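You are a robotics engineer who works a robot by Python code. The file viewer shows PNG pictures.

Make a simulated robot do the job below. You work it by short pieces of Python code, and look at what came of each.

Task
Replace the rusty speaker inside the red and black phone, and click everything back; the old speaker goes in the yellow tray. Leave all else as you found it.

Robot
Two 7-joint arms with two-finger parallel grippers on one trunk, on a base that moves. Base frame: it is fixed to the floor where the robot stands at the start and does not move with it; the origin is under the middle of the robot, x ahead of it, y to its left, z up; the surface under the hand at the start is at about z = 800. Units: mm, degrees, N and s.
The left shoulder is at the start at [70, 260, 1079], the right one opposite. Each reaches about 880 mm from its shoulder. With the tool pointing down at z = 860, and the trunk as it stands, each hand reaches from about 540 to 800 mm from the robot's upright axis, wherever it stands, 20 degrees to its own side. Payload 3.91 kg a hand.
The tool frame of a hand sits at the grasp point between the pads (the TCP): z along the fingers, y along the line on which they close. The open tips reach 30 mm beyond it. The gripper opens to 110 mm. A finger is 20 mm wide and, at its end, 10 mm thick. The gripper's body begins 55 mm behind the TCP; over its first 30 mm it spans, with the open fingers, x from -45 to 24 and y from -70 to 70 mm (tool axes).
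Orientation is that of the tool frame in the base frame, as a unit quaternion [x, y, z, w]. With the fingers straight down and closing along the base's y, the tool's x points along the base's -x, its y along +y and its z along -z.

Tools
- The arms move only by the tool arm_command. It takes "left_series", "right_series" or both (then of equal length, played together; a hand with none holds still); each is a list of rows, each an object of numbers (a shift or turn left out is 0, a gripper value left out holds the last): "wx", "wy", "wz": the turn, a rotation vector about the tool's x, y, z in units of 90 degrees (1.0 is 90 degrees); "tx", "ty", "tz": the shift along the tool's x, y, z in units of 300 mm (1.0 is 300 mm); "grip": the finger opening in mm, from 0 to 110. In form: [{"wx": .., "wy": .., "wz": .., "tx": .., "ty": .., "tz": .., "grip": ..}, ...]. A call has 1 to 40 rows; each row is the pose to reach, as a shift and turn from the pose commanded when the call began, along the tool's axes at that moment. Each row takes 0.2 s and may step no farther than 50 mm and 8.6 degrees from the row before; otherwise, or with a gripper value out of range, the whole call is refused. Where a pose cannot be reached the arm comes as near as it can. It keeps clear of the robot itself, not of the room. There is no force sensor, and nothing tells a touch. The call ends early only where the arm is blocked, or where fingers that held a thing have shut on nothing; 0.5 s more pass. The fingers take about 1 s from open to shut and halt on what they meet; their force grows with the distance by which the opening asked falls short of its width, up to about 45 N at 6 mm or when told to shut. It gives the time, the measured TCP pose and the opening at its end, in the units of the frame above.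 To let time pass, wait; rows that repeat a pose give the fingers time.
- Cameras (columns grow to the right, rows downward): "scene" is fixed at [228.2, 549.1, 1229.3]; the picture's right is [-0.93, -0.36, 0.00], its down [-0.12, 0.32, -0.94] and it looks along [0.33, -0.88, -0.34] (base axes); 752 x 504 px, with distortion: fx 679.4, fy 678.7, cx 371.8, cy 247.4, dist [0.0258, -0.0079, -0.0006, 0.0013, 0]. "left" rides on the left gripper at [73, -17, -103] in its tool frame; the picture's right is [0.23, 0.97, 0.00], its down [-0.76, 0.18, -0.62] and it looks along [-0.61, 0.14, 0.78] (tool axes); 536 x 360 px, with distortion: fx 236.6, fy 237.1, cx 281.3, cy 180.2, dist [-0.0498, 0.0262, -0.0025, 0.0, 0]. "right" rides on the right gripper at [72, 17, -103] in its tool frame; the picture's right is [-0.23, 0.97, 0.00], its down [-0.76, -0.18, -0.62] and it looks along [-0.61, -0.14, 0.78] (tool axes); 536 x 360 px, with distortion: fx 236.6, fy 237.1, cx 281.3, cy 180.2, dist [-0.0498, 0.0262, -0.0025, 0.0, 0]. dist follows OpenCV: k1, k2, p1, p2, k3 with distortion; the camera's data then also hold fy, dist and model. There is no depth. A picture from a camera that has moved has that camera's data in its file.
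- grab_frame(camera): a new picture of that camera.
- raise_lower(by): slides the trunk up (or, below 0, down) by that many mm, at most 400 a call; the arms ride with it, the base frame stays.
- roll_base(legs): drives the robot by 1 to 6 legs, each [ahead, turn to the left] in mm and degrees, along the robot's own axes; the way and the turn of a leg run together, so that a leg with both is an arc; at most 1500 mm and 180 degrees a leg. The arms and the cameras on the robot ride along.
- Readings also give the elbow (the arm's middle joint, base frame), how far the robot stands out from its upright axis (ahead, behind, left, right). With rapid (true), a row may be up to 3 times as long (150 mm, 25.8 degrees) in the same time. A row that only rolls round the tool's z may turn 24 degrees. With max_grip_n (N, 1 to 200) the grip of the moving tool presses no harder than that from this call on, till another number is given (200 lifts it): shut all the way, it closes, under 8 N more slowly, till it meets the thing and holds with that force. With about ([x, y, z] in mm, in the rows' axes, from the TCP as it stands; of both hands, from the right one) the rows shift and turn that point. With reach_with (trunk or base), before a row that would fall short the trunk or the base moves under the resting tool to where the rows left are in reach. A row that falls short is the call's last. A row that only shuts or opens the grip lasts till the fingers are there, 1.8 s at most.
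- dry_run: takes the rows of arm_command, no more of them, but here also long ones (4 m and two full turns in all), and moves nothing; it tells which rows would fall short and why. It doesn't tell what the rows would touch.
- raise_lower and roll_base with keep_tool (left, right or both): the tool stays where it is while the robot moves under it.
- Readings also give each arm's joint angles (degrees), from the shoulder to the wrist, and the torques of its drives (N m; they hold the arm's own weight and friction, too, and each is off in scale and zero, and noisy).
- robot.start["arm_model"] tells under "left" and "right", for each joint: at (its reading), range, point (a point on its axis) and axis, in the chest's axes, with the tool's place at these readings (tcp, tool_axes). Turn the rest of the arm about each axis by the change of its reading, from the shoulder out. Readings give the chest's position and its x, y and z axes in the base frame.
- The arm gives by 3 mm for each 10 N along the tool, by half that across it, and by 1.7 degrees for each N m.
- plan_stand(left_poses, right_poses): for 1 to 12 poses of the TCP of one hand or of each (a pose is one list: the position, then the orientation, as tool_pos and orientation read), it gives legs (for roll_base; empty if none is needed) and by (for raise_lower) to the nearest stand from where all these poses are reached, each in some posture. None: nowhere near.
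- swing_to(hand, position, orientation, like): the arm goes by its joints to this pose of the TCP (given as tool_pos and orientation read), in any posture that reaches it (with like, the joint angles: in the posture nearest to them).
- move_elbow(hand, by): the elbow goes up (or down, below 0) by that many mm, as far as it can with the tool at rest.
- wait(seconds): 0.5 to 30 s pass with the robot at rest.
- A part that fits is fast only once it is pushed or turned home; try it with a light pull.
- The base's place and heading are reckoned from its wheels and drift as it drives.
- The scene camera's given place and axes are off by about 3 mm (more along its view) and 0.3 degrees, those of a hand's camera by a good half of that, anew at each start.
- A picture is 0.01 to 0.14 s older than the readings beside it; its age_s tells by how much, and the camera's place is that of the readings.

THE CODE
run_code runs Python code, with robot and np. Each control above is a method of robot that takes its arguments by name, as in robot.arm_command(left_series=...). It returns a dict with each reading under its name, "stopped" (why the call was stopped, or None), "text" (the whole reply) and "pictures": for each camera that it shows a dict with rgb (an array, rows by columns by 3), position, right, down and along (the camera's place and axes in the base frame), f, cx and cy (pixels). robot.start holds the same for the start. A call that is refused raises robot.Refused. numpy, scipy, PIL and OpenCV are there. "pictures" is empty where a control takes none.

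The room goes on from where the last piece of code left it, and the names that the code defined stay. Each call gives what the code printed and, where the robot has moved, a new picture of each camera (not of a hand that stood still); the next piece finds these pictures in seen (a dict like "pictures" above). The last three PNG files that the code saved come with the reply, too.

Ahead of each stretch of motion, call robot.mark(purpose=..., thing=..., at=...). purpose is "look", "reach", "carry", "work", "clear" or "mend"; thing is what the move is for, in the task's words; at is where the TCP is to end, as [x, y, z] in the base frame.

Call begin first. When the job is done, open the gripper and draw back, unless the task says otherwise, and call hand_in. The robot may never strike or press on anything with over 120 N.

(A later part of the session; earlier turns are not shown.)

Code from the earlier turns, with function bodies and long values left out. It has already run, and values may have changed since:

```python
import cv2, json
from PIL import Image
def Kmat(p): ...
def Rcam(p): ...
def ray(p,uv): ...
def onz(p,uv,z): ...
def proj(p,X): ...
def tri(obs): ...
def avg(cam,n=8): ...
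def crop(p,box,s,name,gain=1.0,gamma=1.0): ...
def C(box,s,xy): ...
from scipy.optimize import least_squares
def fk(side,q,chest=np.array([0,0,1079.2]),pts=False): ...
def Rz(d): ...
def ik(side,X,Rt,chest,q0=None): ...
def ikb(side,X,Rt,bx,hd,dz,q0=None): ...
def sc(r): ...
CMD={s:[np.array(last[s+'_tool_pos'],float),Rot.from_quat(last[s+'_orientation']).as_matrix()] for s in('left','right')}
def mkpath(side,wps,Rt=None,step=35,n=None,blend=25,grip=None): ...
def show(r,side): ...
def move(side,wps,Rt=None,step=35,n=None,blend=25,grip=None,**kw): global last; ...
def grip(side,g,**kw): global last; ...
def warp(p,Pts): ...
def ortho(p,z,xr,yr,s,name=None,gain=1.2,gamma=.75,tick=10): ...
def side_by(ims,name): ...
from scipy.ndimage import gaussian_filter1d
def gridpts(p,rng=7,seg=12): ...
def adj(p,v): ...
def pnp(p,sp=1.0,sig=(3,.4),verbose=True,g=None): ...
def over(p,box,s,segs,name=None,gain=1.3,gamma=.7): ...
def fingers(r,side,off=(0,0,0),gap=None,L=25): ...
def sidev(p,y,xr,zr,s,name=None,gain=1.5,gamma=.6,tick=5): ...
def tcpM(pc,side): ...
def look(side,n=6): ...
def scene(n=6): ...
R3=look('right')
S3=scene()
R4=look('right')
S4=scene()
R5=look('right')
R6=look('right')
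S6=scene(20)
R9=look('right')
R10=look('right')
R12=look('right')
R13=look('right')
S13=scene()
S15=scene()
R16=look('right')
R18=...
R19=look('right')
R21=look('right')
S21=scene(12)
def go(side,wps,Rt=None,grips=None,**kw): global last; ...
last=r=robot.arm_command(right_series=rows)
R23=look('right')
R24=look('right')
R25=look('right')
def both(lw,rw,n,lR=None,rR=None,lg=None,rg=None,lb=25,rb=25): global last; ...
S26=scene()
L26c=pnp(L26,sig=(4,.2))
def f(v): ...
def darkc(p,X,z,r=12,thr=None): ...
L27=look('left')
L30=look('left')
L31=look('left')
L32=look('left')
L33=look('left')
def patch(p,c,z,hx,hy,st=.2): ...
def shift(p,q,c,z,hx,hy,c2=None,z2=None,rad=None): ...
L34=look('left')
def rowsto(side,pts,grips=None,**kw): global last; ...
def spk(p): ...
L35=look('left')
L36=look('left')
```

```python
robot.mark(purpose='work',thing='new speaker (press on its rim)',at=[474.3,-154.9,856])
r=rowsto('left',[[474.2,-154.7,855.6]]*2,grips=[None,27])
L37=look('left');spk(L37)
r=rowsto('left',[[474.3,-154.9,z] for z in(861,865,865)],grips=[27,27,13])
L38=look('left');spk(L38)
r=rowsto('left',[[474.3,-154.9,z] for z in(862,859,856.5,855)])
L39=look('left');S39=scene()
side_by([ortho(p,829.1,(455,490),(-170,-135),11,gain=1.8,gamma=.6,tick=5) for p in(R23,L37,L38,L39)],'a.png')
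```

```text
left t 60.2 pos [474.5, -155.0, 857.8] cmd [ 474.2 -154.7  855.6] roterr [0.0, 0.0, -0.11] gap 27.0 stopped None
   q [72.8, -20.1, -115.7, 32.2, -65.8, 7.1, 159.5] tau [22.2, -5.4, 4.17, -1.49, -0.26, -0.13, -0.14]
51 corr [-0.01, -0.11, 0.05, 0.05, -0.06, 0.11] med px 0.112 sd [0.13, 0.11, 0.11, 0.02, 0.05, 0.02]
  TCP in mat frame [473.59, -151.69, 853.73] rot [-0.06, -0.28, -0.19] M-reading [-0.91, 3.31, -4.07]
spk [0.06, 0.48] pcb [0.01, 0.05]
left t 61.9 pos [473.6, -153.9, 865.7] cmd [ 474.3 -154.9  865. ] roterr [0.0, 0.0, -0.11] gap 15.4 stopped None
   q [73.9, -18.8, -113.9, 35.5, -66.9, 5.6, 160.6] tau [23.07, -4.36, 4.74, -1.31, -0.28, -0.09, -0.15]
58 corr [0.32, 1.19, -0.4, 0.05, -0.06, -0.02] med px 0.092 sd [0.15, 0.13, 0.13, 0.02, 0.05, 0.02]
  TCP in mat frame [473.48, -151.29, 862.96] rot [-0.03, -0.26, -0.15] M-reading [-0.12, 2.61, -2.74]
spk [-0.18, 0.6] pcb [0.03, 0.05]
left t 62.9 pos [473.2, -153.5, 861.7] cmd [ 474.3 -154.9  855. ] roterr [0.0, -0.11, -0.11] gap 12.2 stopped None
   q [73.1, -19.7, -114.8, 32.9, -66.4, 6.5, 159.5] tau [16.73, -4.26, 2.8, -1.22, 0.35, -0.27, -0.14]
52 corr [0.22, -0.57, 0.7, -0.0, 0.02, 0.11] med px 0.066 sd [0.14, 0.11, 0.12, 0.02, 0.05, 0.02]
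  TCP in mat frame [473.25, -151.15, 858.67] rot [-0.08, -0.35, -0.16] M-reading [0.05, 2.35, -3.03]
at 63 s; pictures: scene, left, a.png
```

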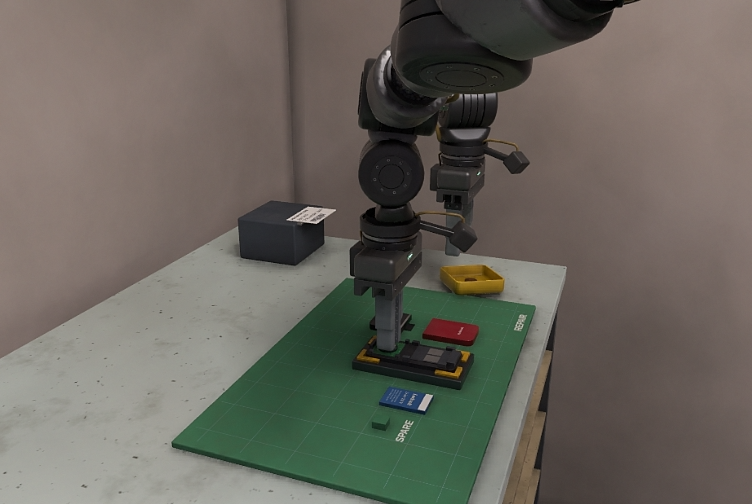

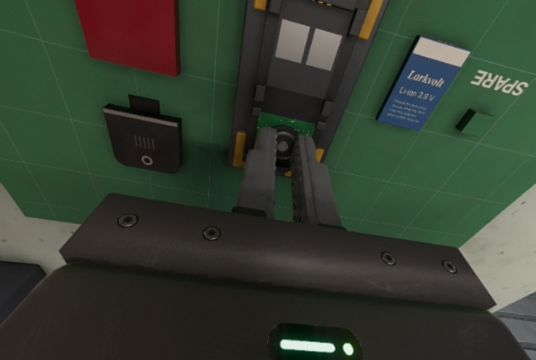

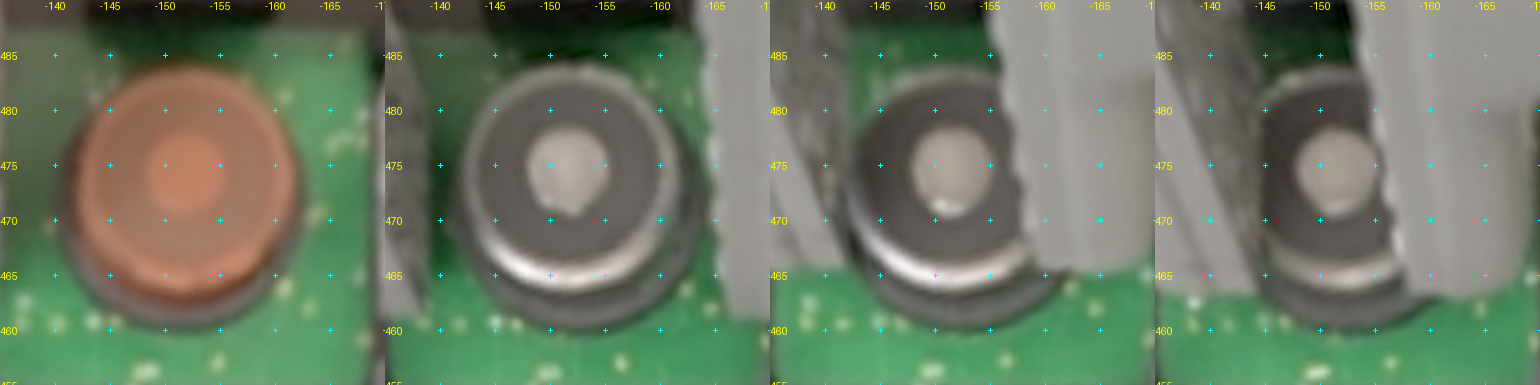

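```python
robot.mark(purpose='reach',thing='black cap of the phone',at=[504.6,-250.1,841.5])
r=both([[474.3,-154.9,895],[580,110,930]],[[504.6,-250.1,885],[504.6,-250.1,841.5]],11,lb=22,rb=22,rg=[63])
R40=look('right');S40=scene(12)
side_by([ortho(p,829.1,(455,490),(-170,-135),11,gain=1.8,gamma=.6,tick=5) for p in(R21,R40,S21,S40)],'a.png')
side_by([crop(p,(368,332,408,362),18,'tmp.jpg',1.8,.6) for p in(S21,S40)],'b.png')
print('cap rel home',shift(R9,R40,(478,-151.8),831.3,18,10,c2=(508.4,-247.7),z2=813.7))
ortho(R40,813.7,(455,545),(-290,-205),7,'c.png')
```

```text
left t 65.6 pos [578.9, 109.5, 931.1] cmd [580. 110. 930.] roterr [0.0, 0.0, -0.11] gap 12.2 stopped None
   q [84.2, 21.6, -108.5, 68.8, -68.8, 2.2, 150.5] tau [23.91, -1.24, 6.61, -0.88, -0.27, -0.11, -0.14]
right t 65.6 pos [504.2, -251.4, 838.7] cmd [ 504.6 -250.1  841.5] roterr [-0.23, -0.12, -0.07] gap 61.8 stopped None
   q [75.2, 3.1, -116.3, 47.5, -60.1, 6.1, 127.4] tau [25.4, 0.04, 6.36, -1.91, 0.18, -0.11, 0.25]
23 corr [-0.23, -0.54, -1.21, -0.04, 0.08, 0.0] med px 0.039 sd [0.24, 0.15, 0.16, 0.04, 0.09, 0.03]
  TCP in mat frame [504.36, -246.99, 836.59] rot [-0.28, -0.34, 0.11] M-reading [0.16, 4.41, -2.11]
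cap rel home [0.02, -0.01]
at 66 s; pictures: scene, right, left, a.png, b.png, c.png
```

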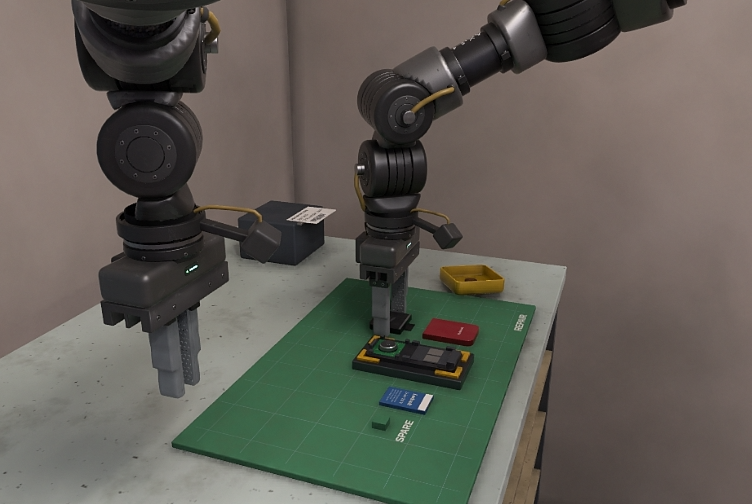

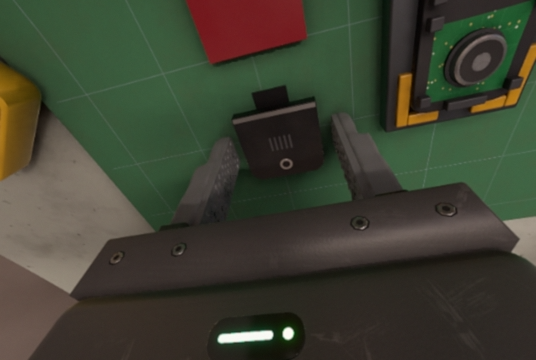

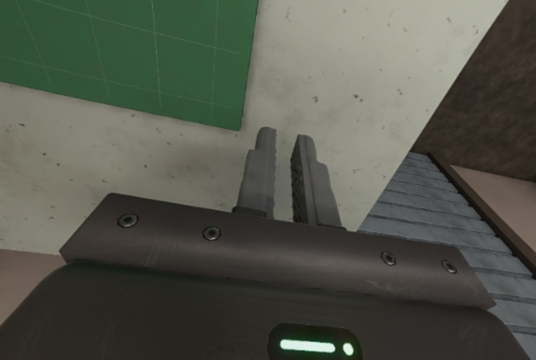

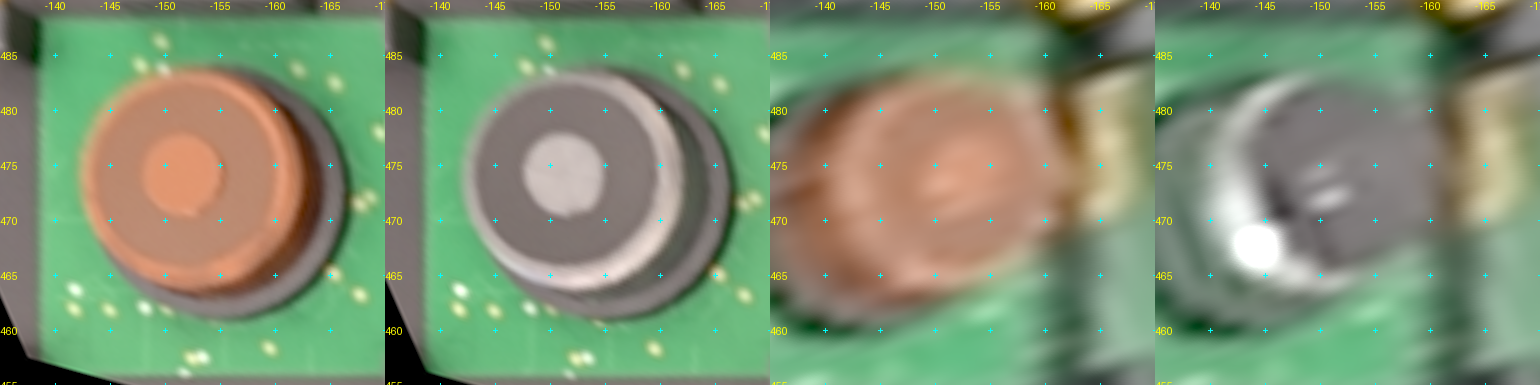

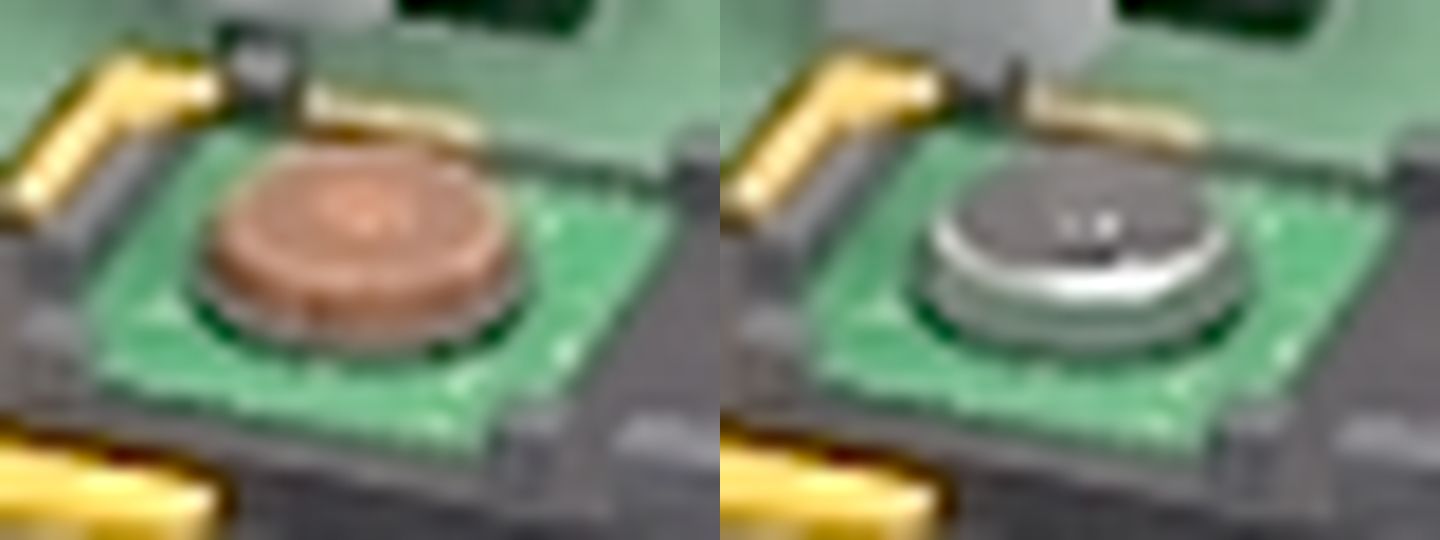

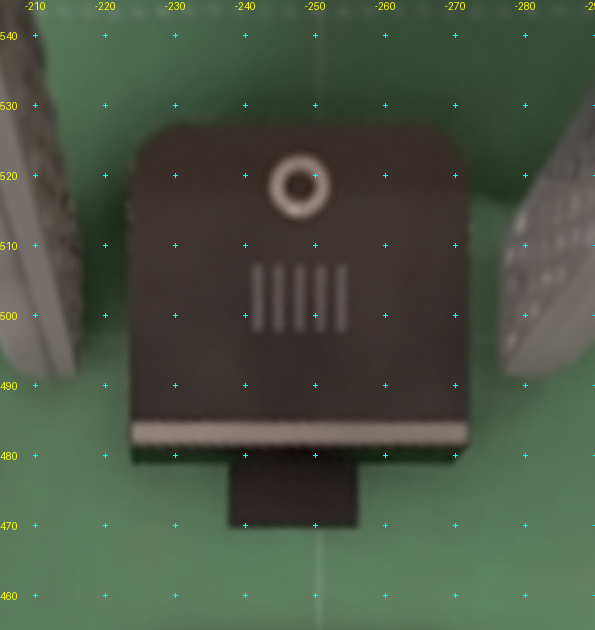

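```python
def shift2(p,q,c,z,hx,hy,c2=None,z2=None,rad=None,ch=None):
    def nrm(a,m):
        a=np.log((a.mean(-1) if ch is None else a[...,ch]).clip(1)+3);a=cv2.GaussianBlur(a,(0,0),2)-cv2.GaussianBlur(a,(0,0),6);a=a[m];return (a-a.mean())/a.std()
    a=patch(p,c,z,hx+3,hy+3);i,j=np.indices(a.shape[:2]);u,v=i*.2-hx-3,j*.2-hy-3
    m=(np.hypot(u,v)<rad) if rad else (abs(u)<hx)&(abs(v)<hy)
    a=nrm(a,m);c2=np.array(c if c2 is None else c2,float);z2=z if z2 is None else z2
    g=lambda d:nrm(patch(q,c2+d,z2,hx+3,hy+3),m)-a
    best=min(((np.sum(g(np.array([dx,dy]))**2),dx,dy) for dx in np.arange(-2.5,2.6,.5) for dy in np.arange(-3,3.1,.5)))
    s=least_squares(lambda v:g(v-10),np.array(best[1:])+10,diff_step=.01);return np.round(s.x-10,2).tolist(),round(1-float(np.mean(s.fun**2))/2,2)
print('old grip',shift2(R23,R24,(474.3,-152),829.1,5,5,rad=5,ch=0))
print('old/new side view',shift2(R21,R40,(474.3,-152),829.1,5,5,rad=5,ch=0),'pcb',shift2(R21,R40,(472,-166),823.2,12,3))
print('old/new L37',shift2(R23,L37,(474.3,-152),829.1,5,5,rad=5,ch=0),'L38',shift2(R23,L38,(474.3,-152),829.1,4.5,4.5,rad=4.5,ch=0),'L32',shift2(R23,L32,(474.3,-152),829.1,5,5,rad=5,ch=0))
print('red grip hand',shift2(R3,R4,(406,-152),831.3,5,14),'scene',shift2(S3,S4,(406,-152),831.3,5,18))
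print('red in hand R4->R5',shift2(R4,R5,(406,-152),831.3,5,14,c2=np.array([406,-152])+(R5['tcp']-R4['tcp'])[:2],z2=831.3+(R5['tcp']-R4['tcp'])[2]))
print('bat R9->R12',shift2(R9,R12,(422,-152),829.2,10,14),shift2(R9,R12,(440,-152),829.2,6,14),'R13',shift2(R9,R13,(422,-152),829.2,10,14),shift2(R9,R13,(440,-152),829.2,6,14))
print('bat scene',shift2(S6,S13,(403,-152),829.2,7,19))
side_by([ortho(p,829.1,(455,490),(-170,-135),14,gain=1.8,gamma=.8,tick=5) for p in(R23,R24,L37)],'a.png')
```

```text
old grip ([0.41, 0.14], 0.88)
old/new side view ([0.02, 0.15], 0.95) pcb ([0.02, -0.01], 0.99)
old/new L37 ([0.34, 0.33], 0.94) L38 ([0.23, 0.45], 0.83) L32 ([0.32, -0.14], 0.95)
red grip hand ([0.38, 0.27], 0.98) scene ([0.31, -0.72], 0.96)
red in hand R4->R5 ([-0.01, -0.01], 1.0)
bat R9->R12 ([0.52, -0.05], 0.97) ([0.75, -0.2], 0.96) R13 ([1.06, -0.1], 0.93) ([1.28, -0.08], 0.87)
bat scene ([0.81, -1.82], 0.95)
at 66 s; pictures: a.png
```

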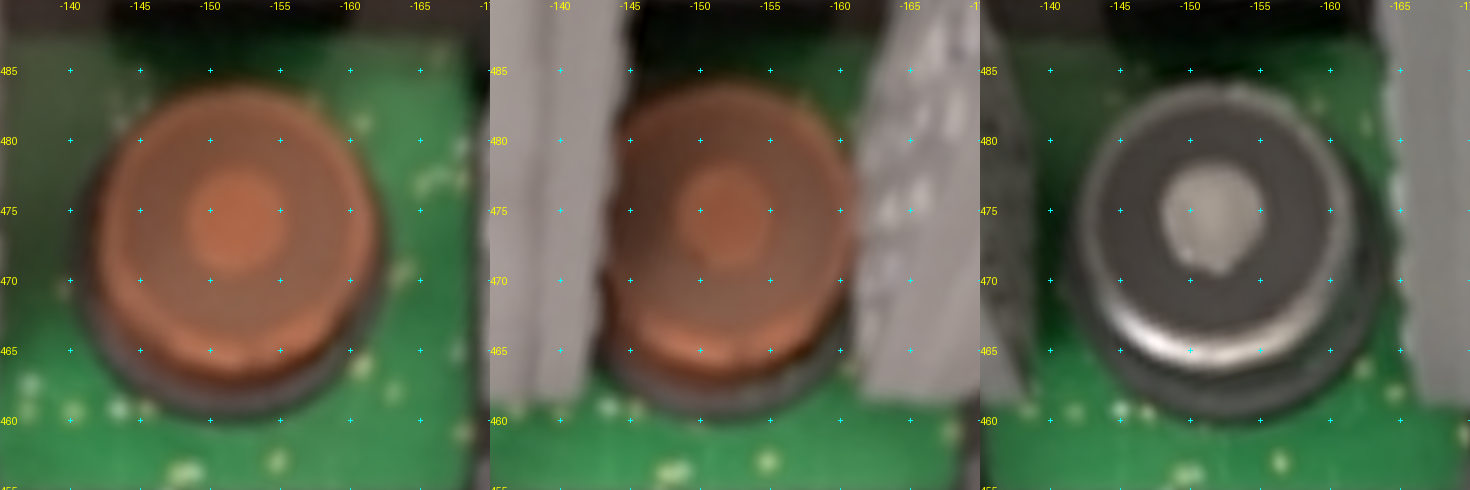

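```python
r=move('right',[CMD['right'][0]+[0.2,-0.6,1.2]],n=1,grip=56)
r=grip('right',0,max_grip_n=25)
R41=look('right')
def pose_err(p,ref,feats,z0,tcp0):
    # shift of held part's features from where they would be if the grip were the one at tcp0
    d=p['tcp']-tcp0
    for c,hx,hy in feats:
        s,q=shift2(ref,p,c,z0,hx,hy,c2=np.array(c)+d[:2],z2=z0+d[2]);print('  feat',c,'offset from home',np.round(np.array(s)+d[:2],2).tolist(),q,'height',round(d[2],2))
capF=[((488.2,-151.8),6,6),((472,-151.8),7,9),((452.5,-130),4,5),((452.5,-174),4,5)]
capT=np.array([474,-151.8,R41['tcp'][2]+831.3-813.7]);print(capT)
pose_err(R41,R9,capF,831.3,capT)
robot.mark(purpose='carry',thing='black cap of the phone',at=[473.8,-154.3,868])
r=go('right',[[504.8,-250.7,882],[473.8,-154.3,882],[473.8,-154.3,868]],step=26,blend=18)
R42=look('right');S42=scene()
pose_err(R42,R9,capF,831.3,capT)
side_by([ortho(R9,831.3,(425,515),(-190,-115),7),ortho(R42,831.3+R42['tcp'][2]-capT[2],(425,515),(-190,-115),7),crop(S42,(345,300,425,380),6,'tmp.jpg',1.5,.6)],'a.png')
```

```text
right t 66.5 pos [505.7, -250.1, 841.3] cmd [ 504.8 -250.7  842.7] roterr [-0.23, -0.12, -0.07] gap 55.9 stopped None
   q [75.5, 3.1, -116.2, 47.6, -60.3, 6.2, 127.3] tau [24.72, -0.5, 5.81, -2.43, 0.17, -0.14, 0.24]
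right t 67.3 pos [505.3, -252.8, 840.1] cmd [ 504.8 -250.7  842.7] roterr [-0.23, -0.12, -0.07] gap 48.4 stopped None
   q [75.4, 3.2, -116.2, 47.6, -60.3, 6.1, 127.3] tau [24.97, -1.08, 5.95, -2.84, 0.23, 0.0, 0.12]
27 corr [-0.15, -1.52, -0.54, 0.02, -0.01, 0.02] med px 0.041 sd [0.19, 0.14, 0.12, 0.04, 0.07, 0.03]
  TCP in mat frame [504.66, -248.35, 838.29] rot [-0.25, -0.3, 0.1] M-reading [-0.64, 4.45, -1.81]
[ 474.  -151.8  855.9]
  feat (488.2, -151.8) offset from home [30.85, -96.58] 0.99 height -17.6
  feat (472, -151.8) offset from home [30.87, -96.64] 0.99 height -17.6
  feat (452.5, -130) offset from home [30.97, -96.71] 0.95 height -17.6
  feat (452.5, -174) offset from home [31.16, -96.6] 0.96 height -17.6
right t 69.4 pos [473.7, -153.8, 866.5] cmd [ 473.8 -154.3  868. ] roterr [-0.23, -0.12, -0.19] gap 48.3 stopped None
   q [77.6, -1.7, -113.4, 60.5, -64.1, -0.1, 142.6] tau [23.79, -0.91, 7.43, -1.56, 0.21, -0.2, 0.21]
45 corr [0.09, 0.56, -0.78, 0.01, -0.03, -0.03] med px 0.085 sd [0.17, 0.19, 0.13, 0.03, 0.06, 0.02]
  TCP in mat frame [473.97, -151.1, 863.99] rot [-0.23, -0.4, 0.05] M-reading [0.27, 2.7, -2.51]
  feat (488.2, -151.8) offset from home [0.24, 0.7] 0.99 height 8.09
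  feat (472, -151.8) offset from home [0.22, 0.65] 0.99 height 8.09
  feat (452.5, -130) offset from home [0.3, 0.66] 0.96 height 8.09
  feat (452.5, -174) offset from home [0.45, 0.59] 0.96 height 8.09
at 69 s; pictures: scene, right, a.png
```

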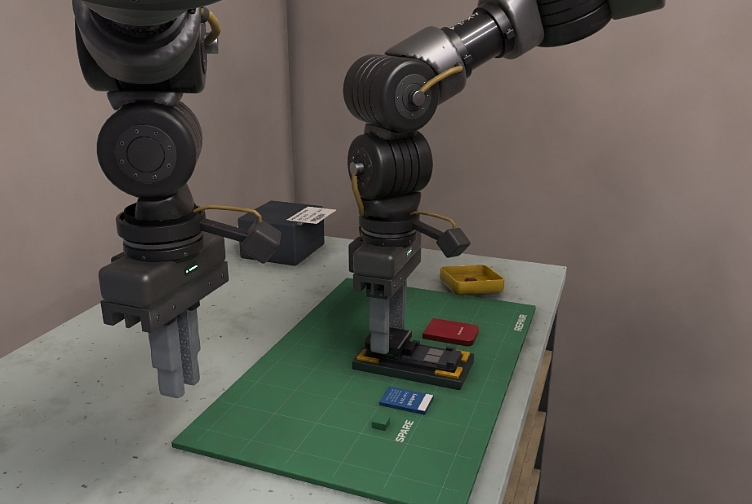

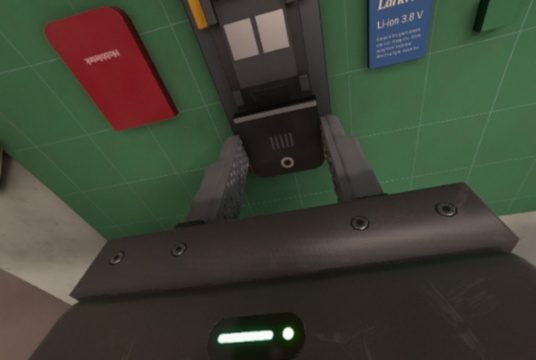

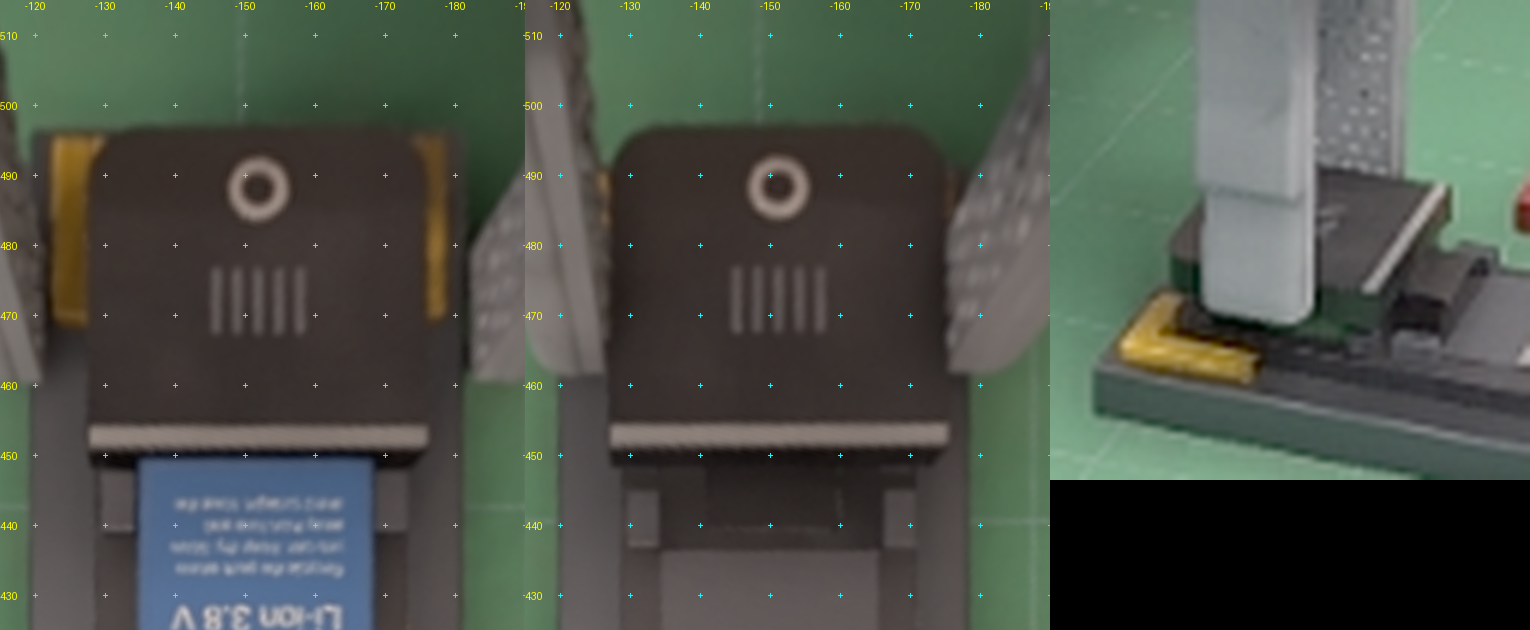

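```python
robot.mark(purpose='carry',thing='black cap of the phone',at=[473.5,-154.85,859.5])
r=rowsto('right',[[473.5,-154.85,z] for z in(866.5,863,859.5)])
R43=look('right')
pose_err(R43,R9,capF,831.3,capT)
if R43['tcp'][2]-capT[2]<2.0:
    robot.mark(purpose='work',thing='black cap of the phone (click home)',at=[473.4,-154.85,854])
    r=rowsto('right',[[473.4,-154.85,z] for z in(856.5,854)])
    R44=look('right');S44=scene()
    pose_err(R44,R9,capF,831.3,capT)
    print([shift2(R9,R44,c,831.3,hx,hy) for c,hx,hy in capF])
```

```text
right t 70.3 pos [473.1, -155.1, 857.2] cmd [ 473.5 -154.8  859.5] roterr [-0.23, -0.12, -0.07] gap 48.3 stopped None
   q [76.8, -1.8, -113.7, 59.4, -63.4, -0.2, 141.8] tau [22.03, -1.16, 6.84, -1.83, 0.03, -0.02, 0.15]
44 corr [-1.23, -1.81, -0.38, -0.09, 0.05, 0.03] med px 0.087 sd [0.17, 0.14, 0.11, 0.03, 0.05, 0.02]
  TCP in mat frame [473.31, -151.99, 856.83] rot [-0.22, -0.37, 0.09] M-reading [0.21, 3.11, -0.37]
  feat (488.2, -151.8) offset from home [-0.44, -0.18] 0.99 height 0.94
  feat (472, -151.8) offset from home [-0.44, -0.24] 0.99 height 0.94
  feat (452.5, -130) offset from home [-0.48, -0.25] 0.98 height 0.94
  feat (452.5, -174) offset from home [-0.28, -0.28] 0.99 height 0.94
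right t 70.9 pos [473.1, -155.1, 857.0] cmd [ 473.4 -154.8  854. ] roterr [-0.11, -0.23, -0.07] gap 48.3 stopped None
   q [76.6, -2.0, -113.7, 58.8, -63.4, -0.1, 141.4] tau [15.89, -0.01, 4.28, -1.79, -0.01, -0.03, 0.1]
44 corr [-1.09, -1.52, -1.04, -0.08, -0.01, 0.03] med px 0.096 sd [0.17, 0.13, 0.11, 0.03, 0.05, 0.02]
  TCP in mat frame [473.58, -151.7, 856.12] rot [-0.17, -0.5, 0.09] M-reading [0.48, 3.4, -0.88]
  feat (488.2, -151.8) offset from home [-0.08, 0.13] 0.99 height 0.23
  feat (472, -151.8) offset from home [-0.12, 0.08] 0.99 height 0.23
  feat (452.5, -130) offset from home [-0.18, 0.03] 0.98 height 0.23
  feat (452.5, -174) offset from home [0.0, 0.05] 0.99 height 0.23
[([0.08, 0.1], 0.99), ([0.0, 0.04], 0.99), ([-0.08, 0.04], 0.98), ([0.09, -0.02], 0.99)]
at 71 s; pictures: scene, right
```

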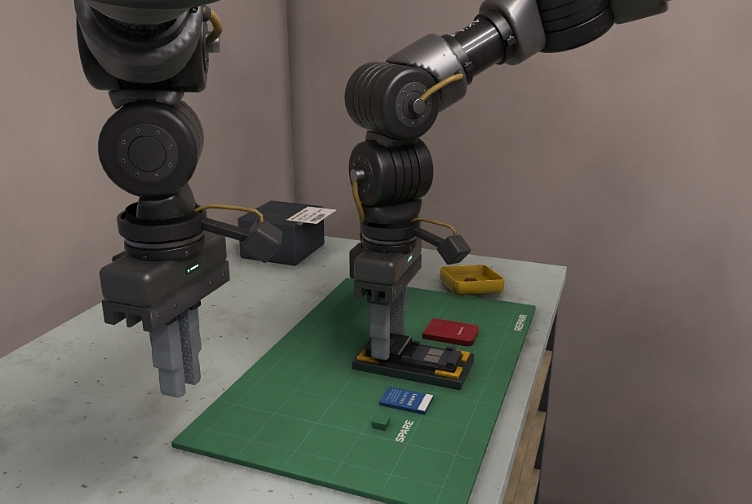

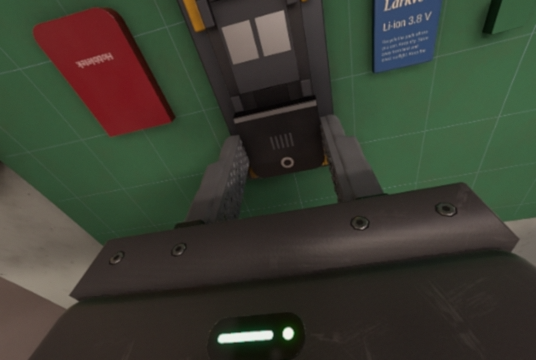

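```python
robot.mark(purpose='work',thing='black cap of the phone (light pull)',at=[473.7,-154.8,861.8])
r=rowsto('right',[[473.7,-154.8,z] for z in(858,860.5,861.8)])
R45=look('right')
print([shift2(R9,R45,c,831.3,hx,hy) for c,hx,hy in capF])
```

```text
right t 71.6 pos [473.1, -155.1, 857.1] cmd [ 473.7 -154.8  861.8] roterr [-0.11, -0.11, -0.07] gap 48.3 stopped None
   q [76.7, -1.8, -113.5, 59.3, -63.6, -0.3, 141.6] tau [25.72, 0.53, 7.11, -2.47, -0.12, -0.53, 0.19]
43 corr [-0.98, -1.71, -1.06, -0.04, 0.02, 0.06] med px 0.079 sd [0.17, 0.13, 0.11, 0.03, 0.06, 0.02]
  TCP in mat frame [473.66, -151.76, 856.13] rot [-0.11, -0.37, 0.11] M-reading [0.56, 3.34, -0.97]
[([0.09, 0.09], 0.99), ([0.04, 0.02], 0.99), ([-0.02, 0.01], 0.98), ([0.16, -0.09], 0.99)]
at 72 s; pictures: scene
```

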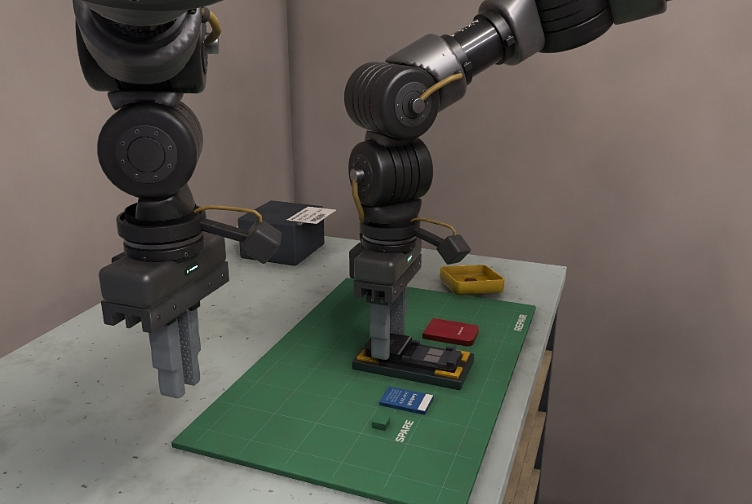

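```python
def radial(p,c,z,rs,angs):
    A,Rr=np.meshgrid(np.radians(angs),rs,indexing='ij');return warp(p,np.stack([c[0]+Rr*np.cos(A),c[1]+Rr*np.sin(A),A*0+z],-1))
def circ(p,c,z,r0,r1,sign,angs=np.arange(0,360,6),f=lambda a:np.log(a[...,0].clip(1)+5)):
    c=np.array(c,float)
    for it in range(3):
        rs=np.arange(r0,r1,.04);a=f(radial(p,c,z,rs,angs));g=sign*gaussian_filter1d(a,5,axis=1,order=1,mode='nearest');rr=rs[g.argmax(1)]
        A=np.radians(angs);s=least_squares(lambda v:v[2]+v[0]*np.cos(A)+v[1]*np.sin(A)-rr,[0,0,rr.mean()],loss='cauchy',f_scale=.1);c+=s.x[:2]
    return np.r_[c,z],round(float(s.x[2]),2),round(float(np.median(abs(s.fun))),2)
res={}
for nm,p in dict(R21=R21,R23=R23,S21=S21,R40=R40,L37=L37,S40=S40).items():
    d=circ(p,(474,-151.7),829.1,7.2,9.6,1);e=circ(p,(474,-151.7),829.1,2.3,4.8,-1);res[nm]=(p,d,e)
    print(nm,'diaphragm',np.round(d[0][:2],2).tolist(),d[1:],'dome',np.round(e[0][:2],2).tolist(),e[1:])
for ks in(('R21','R23'),('R21','R23','S21'),('R40','L37'),('R40','L37','S40')):
    X,e=tri([(res[k][0],proj(res[k][0],res[k][1][0])[0]) for k in ks]);print(ks,np.round(X,2).tolist(),np.round(e,2).tolist())
print('pcb R21/R23',shift2(R23,R21,(459,-152),823.2,2.5,14))
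a=circ(L26c,(608.3,120.5),803.2,7.2,9.6,1);b=circ(S26,(608.3,120.5),803.2,7.2,9.6,1);print(a,b,np.round(tri([(L26c,proj(L26c,a[0])[0]),(S26,proj(S26,b[0])[0])])[0],2).tolist())
```

```text
R21 diaphragm [474.0, -151.92] (8.26, 0.06) dome [474.15, -151.47] (3.57, 0.05)
R23 diaphragm [473.85, -151.89] (8.04, 0.08) dome [474.19, -151.88] (3.6, 0.06)
S21 diaphragm [473.72, -151.62] (7.66, 0.12) dome [474.04, -152.77] (3.53, 0.36)
R40 diaphragm [474.06, -151.53] (8.26, 0.02) dome [474.16, -151.26] (3.68, 0.05)
L37 diaphragm [474.19, -151.74] (8.29, 0.11) dome [474.54, -151.59] (3.79, 0.07)
S40 diaphragm [474.25, -152.06] (8.61, 0.33) dome [474.07, -153.21] (3.2, 0.4)
('R21', 'R23') [473.97, -151.89, 829.01] [0.06, 0.06]
('R21', 'R23', 'S21') [473.92, -151.9, 828.99] [0.12, 0.01, 0.11]
('R40', 'L37') [473.93, -151.81, 829.5] [0.02, 0.02]
('R40', 'L37', 'S40') [474.06, -151.71, 829.31] [0.08, 0.06, 0.06]
pcb R21/R23 ([-0.0, -0.1], 0.51)
(array([608.3, 120.7, 803.2]), 8.82, 0.15) (array([608.2, 120.5, 803.2]), 8.59, 0.22) [608.18, 120.65, 803.38]
at 72 s; pictures: none, as the robot has not moved
```

```python
for nm,p in dict(L30=L30,L31=L31,L32=L32,L33=L33,L35=L35,L36=L36,L37=L37,L38=L38,L39=L39).items():
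    e=circ(p,(474.4,-151.7),829.1,2.3,4.8,-1,angs=np.arange(-120,121,5))
    print(nm,np.round(e[0][:2],2).tolist(),e[1:],shift2(L37,p,(476,-151.6),829.1,3,4.3,ch=0),'ref',shift2(L37,p,(417,-152),823.6,12,18))
for nm,p in dict(R23=R23,R24=R24,R21=R21,R40=R40).items():
    e=circ(p,(474.4,-151.7),829.1,2.3,4.8,-1,angs=np.arange(-120,121,5)+(60 if nm in('R21','R40') else 0));print(nm,np.round(e[0][:2],2).tolist(),e[1:])
def sil(p,angs):
    rs=np.arange(8.5,11.6,.03);a=radial(p,(473.92,-151.9),829.0,rs,angs);c=(a[...,0]/255)**2.2
    return np.round(rs[(-gaussian_filter1d(c,6,axis=1,order=1,mode='nearest')).argmax(1)],2).tolist()
for nm,p,an in(('R21',R21,np.arange(30,121,10)),('R40',R40,np.arange(30,121,10)),('R23',R23,np.arange(-40,41,10)),('R24',R24,np.arange(-40,41,10)),('L37',L37,np.arange(-40,41,10))): print(nm,sil(p,an))
```

```text
L30 [475.28, -151.97] (3.81, 0.04) ([0.67, -0.33], 0.99) ref ([0.0, -0.02], 1.0)
L31 [474.62, -152.06] (3.75, 0.05) ([-0.05, -0.44], 0.99) ref ([-0.0, -0.01], 1.0)
L32 [474.65, -152.02] (3.72, 0.02) ([-0.02, -0.39], 0.99) ref ([0.01, -0.03], 1.0)
L33 [474.85, -151.16] (3.73, 0.03) ([0.2, 0.47], 0.99) ref ([0.0, -0.06], 1.0)
L35 [474.59, -151.51] (3.71, 0.03) ([-0.08, 0.12], 0.99) ref ([0.0, -0.07], 1.0)
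L36 [474.53, -151.46] (3.72, 0.02) ([-0.13, 0.16], 0.99) ref ([0.0, -0.08], 1.0)
L37 [474.64, -151.63] (3.74, 0.05) ([0.0, 0.0], 1.0) ref ([0.0, 0.0], 1.0)
L38 [474.75, -151.56] (3.73, 0.03) ([0.08, 0.14], 0.98) ref ([0.02, -0.01], 0.99)
L39 [474.62, -151.45] (3.67, 0.08) ([-0.2, 0.39], 0.87) ref ([0.02, 0.02], 1.0)
R23 [474.24, -151.89] (3.58, 0.07)
R24 [474.65, -151.67] (3.45, 0.05)
R21 [474.09, -151.55] (3.62, 0.04)
R40 [474.22, -151.23] (3.65, 0.03)
R21 [9.61, 9.58, 9.76, 9.55, 9.61, 9.67, 9.52, 9.52, 9.55, 9.61]
R40 [9.97, 9.97, 10.03, 9.88, 9.94, 9.97, 9.82, 9.82, 9.82, 9.76]
R23 [9.49, 9.52, 9.52, 9.67, 9.43, 9.28, 9.46, 9.43, 9.49]
R24 [10.12, 9.7, 9.7, 9.85, 9.73, 9.73, 9.88, 9.67, 10.0]
L37 [9.64, 10.18, 9.97, 10.0, 9.88, 9.94, 10.0, 10.03, 10.06]
at 72 s; pictures: none, as the robot has not moved
```

```python
def cover(p,angs,rust,lin=1.0):
    w=np.cross([1.0,.97,.95],np.array(rust)**lin);w/=np.linalg.norm(w);w*=np.sign(w[1])
    rs=np.arange(7.0,12.6,.05);a=radial(p,(473.92,-151.9),829.0,rs,angs).clip(0)**lin@w;pr=np.median(a,0)
    lo,hi=pr[:15].mean(),pr[-15:].mean();al=(pr-lo)/(hi-lo)
    return round(float(np.interp(.5,np.maximum.accumulate(al),rs)),2)
rust=lambda p:radial(p,(473.92,-151.9),829.0,np.array([8.8]),np.arange(0,360,10)).mean((0,1))
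for nm,o,n_,sets in(('side',R21,R40,[(0,30),(30,60),(60,90),(90,120),(120,145)]),('front',R23,L37,[(-60,-30),(-30,0),(0,30),(30,60)]),('gripped',R23,R24,[(-30,0),(0,30)]),('scene',S21,S40,[(-50,-20),(-20,10),(-150,-125),(-170,-150)])):
    print(nm,[(s,cover(o,np.arange(*s,2),rust(o)),cover(n_,np.arange(*s,2),rust(o))) for s in sets])
def nn(p,box,s,g=1.8):
    a=(np.clip(p['rgb'][box[1]:box[3],box[0]:box[2]]*g/255,0,1)**.7*255).astype(np.uint8);return Image.fromarray(a).resize((a.shape[1]*s,a.shape[0]*s),Image.NEAREST)
side_by([nn(p,(375,335,403,357),19) for p in(S26,S21,S40)],'a.png')
for p in(S26,S21,S40): print(np.round(p['rgb'][337:355,387:390].mean(1)).astype(int).T)
```

```text
side [((0, 30), 9.95, 9.74), ((30, 60), 9.67, 9.76), ((60, 90), 9.59, 9.85), ((90, 120), 9.62, 9.93), ((120, 145), 10.13, 10.15)]
front [((-60, -30), 9.98, 10.19), ((-30, 0), 10.03, 9.81), ((0, 30), 10.02, 9.97), ((30, 60), 10.39, 9.83)]
gripped [((-30, 0), 10.03, 10.13), ((0, 30), 10.02, 10.04)]
scene [((-50, -20), 9.81, 9.4), ((-20, 10), 9.27, 9.1), ((-150, -125), 9.37, 9.01), ((-170, -150), 9.91, 9.79)]
[[ 75 101  43  40  72  30  10  60  47  44  42  47  57  61  13  16  50  52]
 [ 81  94  39  50  92  49  32  94  93  94  93  97 102  94  36  44  92  97]
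 [ 51  65  18  32  74  34  14  66  57  55  54  58  66  67  19  23  61  63]]
[[ 59  99  46  84  85  99 106 104  84  87  97  69  57  52  33  19  40  41]
 [ 59  87  27  58  52  59  63  64  49  53  62  38  32  38  36  44  83  89]
 [ 34  60   7  44  38  43  46  47  34  38  47  24  21  30  26  25  52  55]]
[[ 59  93  39  48  50  51  48  72  41  28 132  90  30  40  23  16  39  43]
 [ 58  83  30  43  47  48  46  69  39  27 135  98  41  50  36  43  81  89]
 [ 35  59  15  38  46  48  46  69  39  27 133  93  33  43  28  24  52  56]]
at 72 s; pictures: a.png
```

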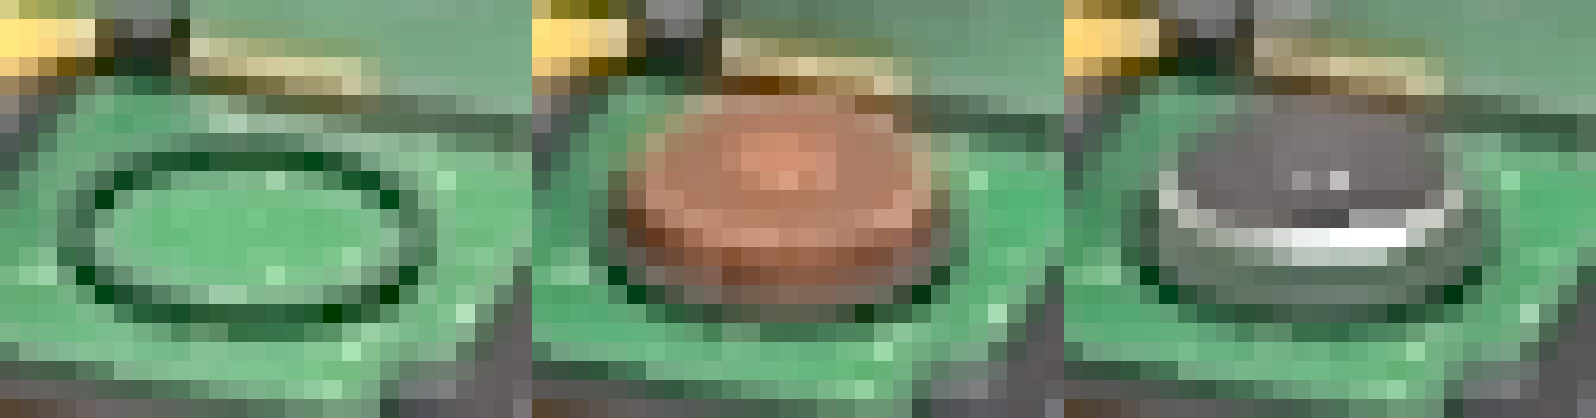

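```python
robot.mark(purpose='clear',thing='black cap of the phone',at=[473.7,-154.8,860])
r=rowsto('right',[[473.7,-154.8,860]]*2,grips=[None,60])
robot.mark(purpose='reach',thing='battery of the phone',at=[423.5,-76,840.6])
r=go('right',[[473.7,-154.8,880],[423.5,-76,880],[423.5,-76,840.6]],grips=[60,60,48],step=26,blend=18)
R46=look('right');S46=scene()
batF=[((418,-151.8),5,14),((428,-151.8),4,14),((440,-151.8),6,14),((407,-135.5),3,4),((407,-168),3,4),((430,-135),6,3),((430,-168.5),6,3)]
print('bat on mat',[shift2(R9,R46,c,829.2,hx,hy,c2=np.array(c)+[0.5,78.6],z2=810.2) for c,hx,hy in batF[:3]])
print('cap',shift2(R16,R46,(452.5,-160),831.3,4,15))
side_by([ortho(R46,810.2,(375,475),(-110,-35),7),ortho(R6,829.2,(375,475),(-190,-115),7),ortho(R9,829.2,(375,475),(-190,-115),7)],'a.png')
```

```text
right t 72.6 pos [475.0, -156.2, 858.4] cmd [ 473.7 -154.8  860. ] roterr [-0.11, -0.11, -0.19] gap 59.4 stopped None
   q [76.6, -1.8, -113.5, 59.0, -63.5, -0.2, 141.5] tau [23.64, -1.46, 7.16, -2.04, 0.09, -0.14, 0.23]
right t 74.6 pos [423.6, -75.0, 838.2] cmd [423.5 -76.  840.6] roterr [-0.23, -0.23, -0.07] gap 49.3 stopped None
   q [72.7, -7.9, -112.4, 64.1, -64.9, -7.3, 151.7] tau [21.65, -2.52, 7.5, -0.78, 0.25, -0.04, 0.16]
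23 corr [-1.54, -0.6, 0.16, 0.11, 0.18, 0.02] med px 0.051 sd [0.2, 0.12, 0.11, 0.03, 0.08, 0.02]
  TCP in mat frame [422.88, -73.0, 835.9] rot [-0.15, -0.41, 0.13] M-reading [-0.72, 2.0, -2.3]
bat on mat [([0.13, 0.08], 0.95), ([0.11, 0.07], 0.91), ([0.12, 0.09], 0.89)]
cap ([0.08, -1.04], 0.95)
at 75 s; pictures: scene, right, a.png
```

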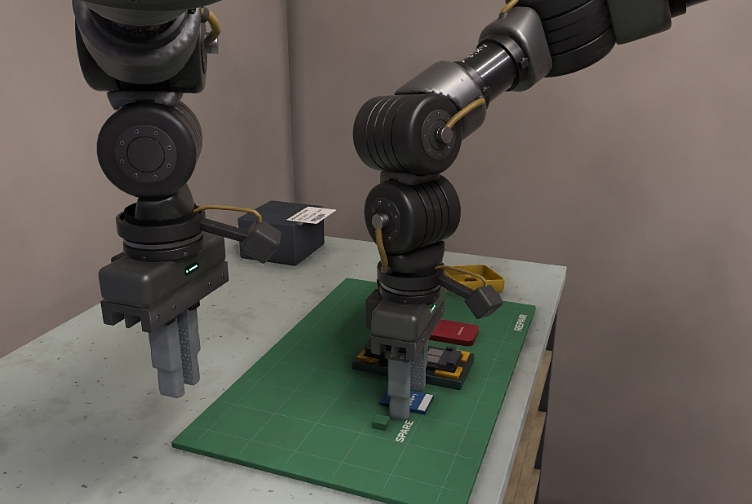

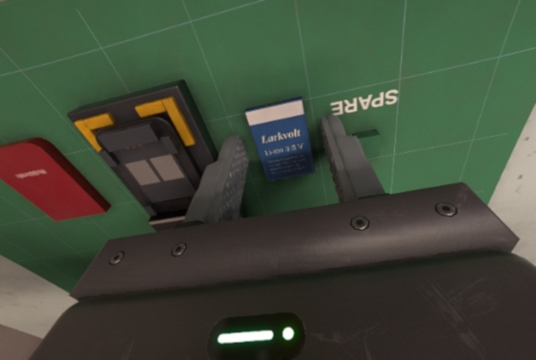

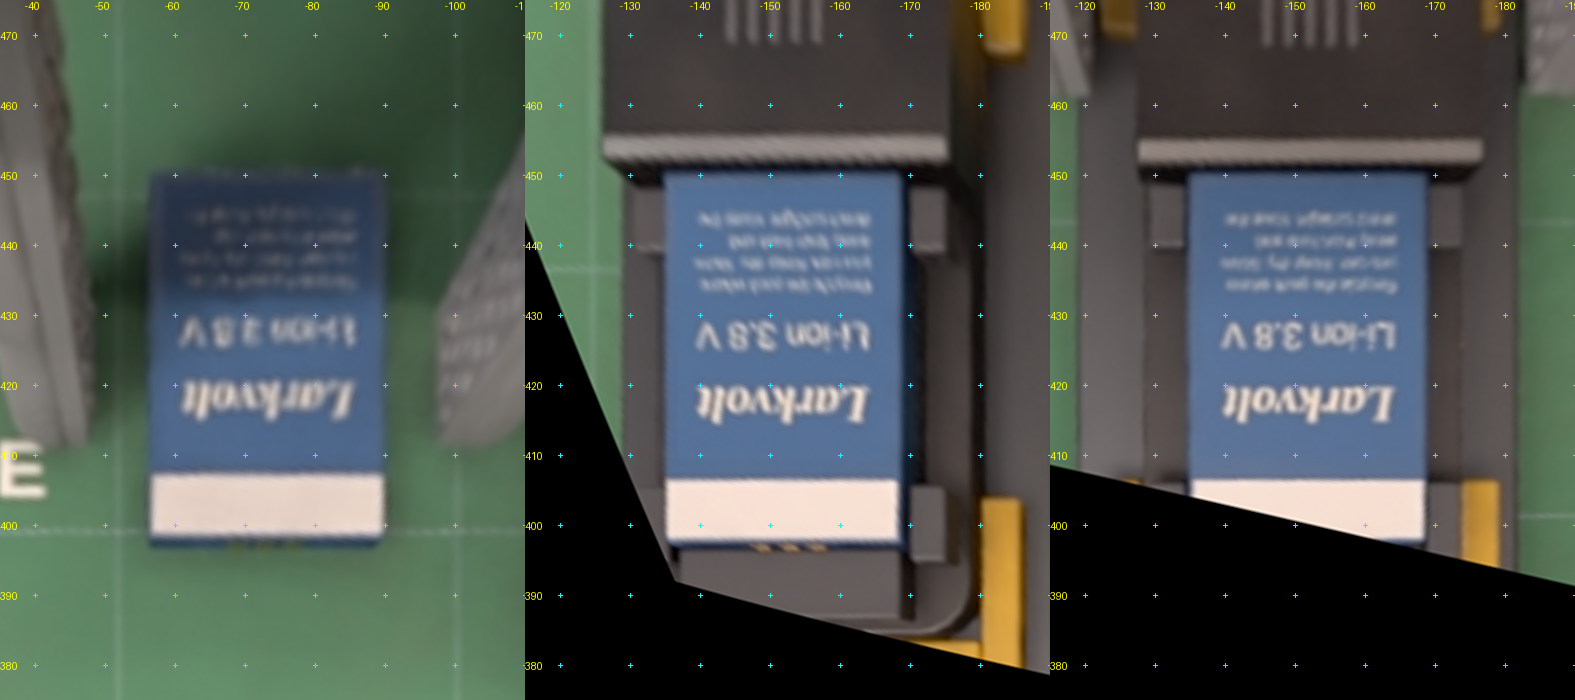

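```python
r=grip('right',0,max_grip_n=20)
R47=look('right')
batT=np.array([422.3,-151.8,R47['tcp'][2]+829.2-810.2]);print(batT)
print('bat on mat',[shift2(R9,R47,c,829.2,hx,hy,c2=np.array(c)+[0.5,78.6],z2=810.2) for c,hx,hy in batF[:3]])
robot.mark(purpose='carry',thing='battery of the phone',at=[422.4,-154.6,868])
r=go('right',[[423.5,-76,880],[422.4,-154.6,880],[422.4,-154.6,868]],step=26,blend=16)
R48=look('right');S48=scene()
pose_err(R48,R9,batF[:3],829.2,batT)
dz=R48['tcp'][2]-batT[2]
print('scene',shift2(S6,S48,(403,-152),829.2,6,18,z2=829.2+dz))
side_by([ortho(R6,829.2,(385,465),(-185,-120),8),ortho(R48,829.2+dz,(385,465),(-185,-120),8),crop(S48,(390,310,470,390),6,'tmp.jpg',1.5,.6)],'a.png')
sidev(S48,R48['tcp'][1]+17,(375,505),(815,850),11,'c.png',1.8,.6)
```

```text
right t 76.4 pos [423.2, -75.1, 838.5] cmd [423.5 -76.  840.6] roterr [-0.23, -0.23, -0.07] gap 32.9 stopped None
   q [72.7, -7.9, -112.4, 64.3, -65.0, -7.3, 151.8] tau [22.16, -2.93, 7.82, -1.38, 0.28, -0.03, 0.13]
22 corr [-1.01, -0.78, 0.1, 0.1, 0.14, -0.0] med px 0.045 sd [0.2, 0.11, 0.11, 0.03, 0.08, 0.02]
  TCP in mat frame [423.02, -73.24, 836.06] rot [-0.19, -0.41, 0.14] M-reading [-0.18, 1.86, -2.44]
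[ 422.3 -151.8  855.1]
bat on mat [([0.05, -0.21], 0.95), ([0.09, -0.18], 0.93), ([0.14, -0.14], 0.89)]
right t 78.3 pos [422.6, -154.9, 865.4] cmd [ 422.4 -154.6  868. ] roterr [-0.23, -0.12, -0.07] gap 32.9 stopped None
   q [76.5, 4.2, -110.6, 76.9, -66.1, -8.6, 151.2] tau [22.74, -0.86, 8.47, -0.51, 0.08, -0.11, 0.15]
49 corr [-0.35, -1.86, -0.82, 0.01, 0.09, 0.06] med px 0.095 sd [0.17, 0.12, 0.11, 0.03, 0.05, 0.02]
  TCP in mat frame [422.56, -152.14, 863.22] rot [-0.21, -0.4, 0.15] M-reading [-0.04, 2.76, -2.18]
  feat (418, -151.8) offset from home [0.08, -0.53] 0.95 height 8.16
  feat (428, -151.8) offset from home [0.12, -0.5] 0.93 height 8.16
  feat (440, -151.8) offset from home [0.17, -0.46] 0.9 height 8.16
scene ([0.04, -1.44], 0.88)
at 78 s; pictures: scene, right, a.png, c.png
```

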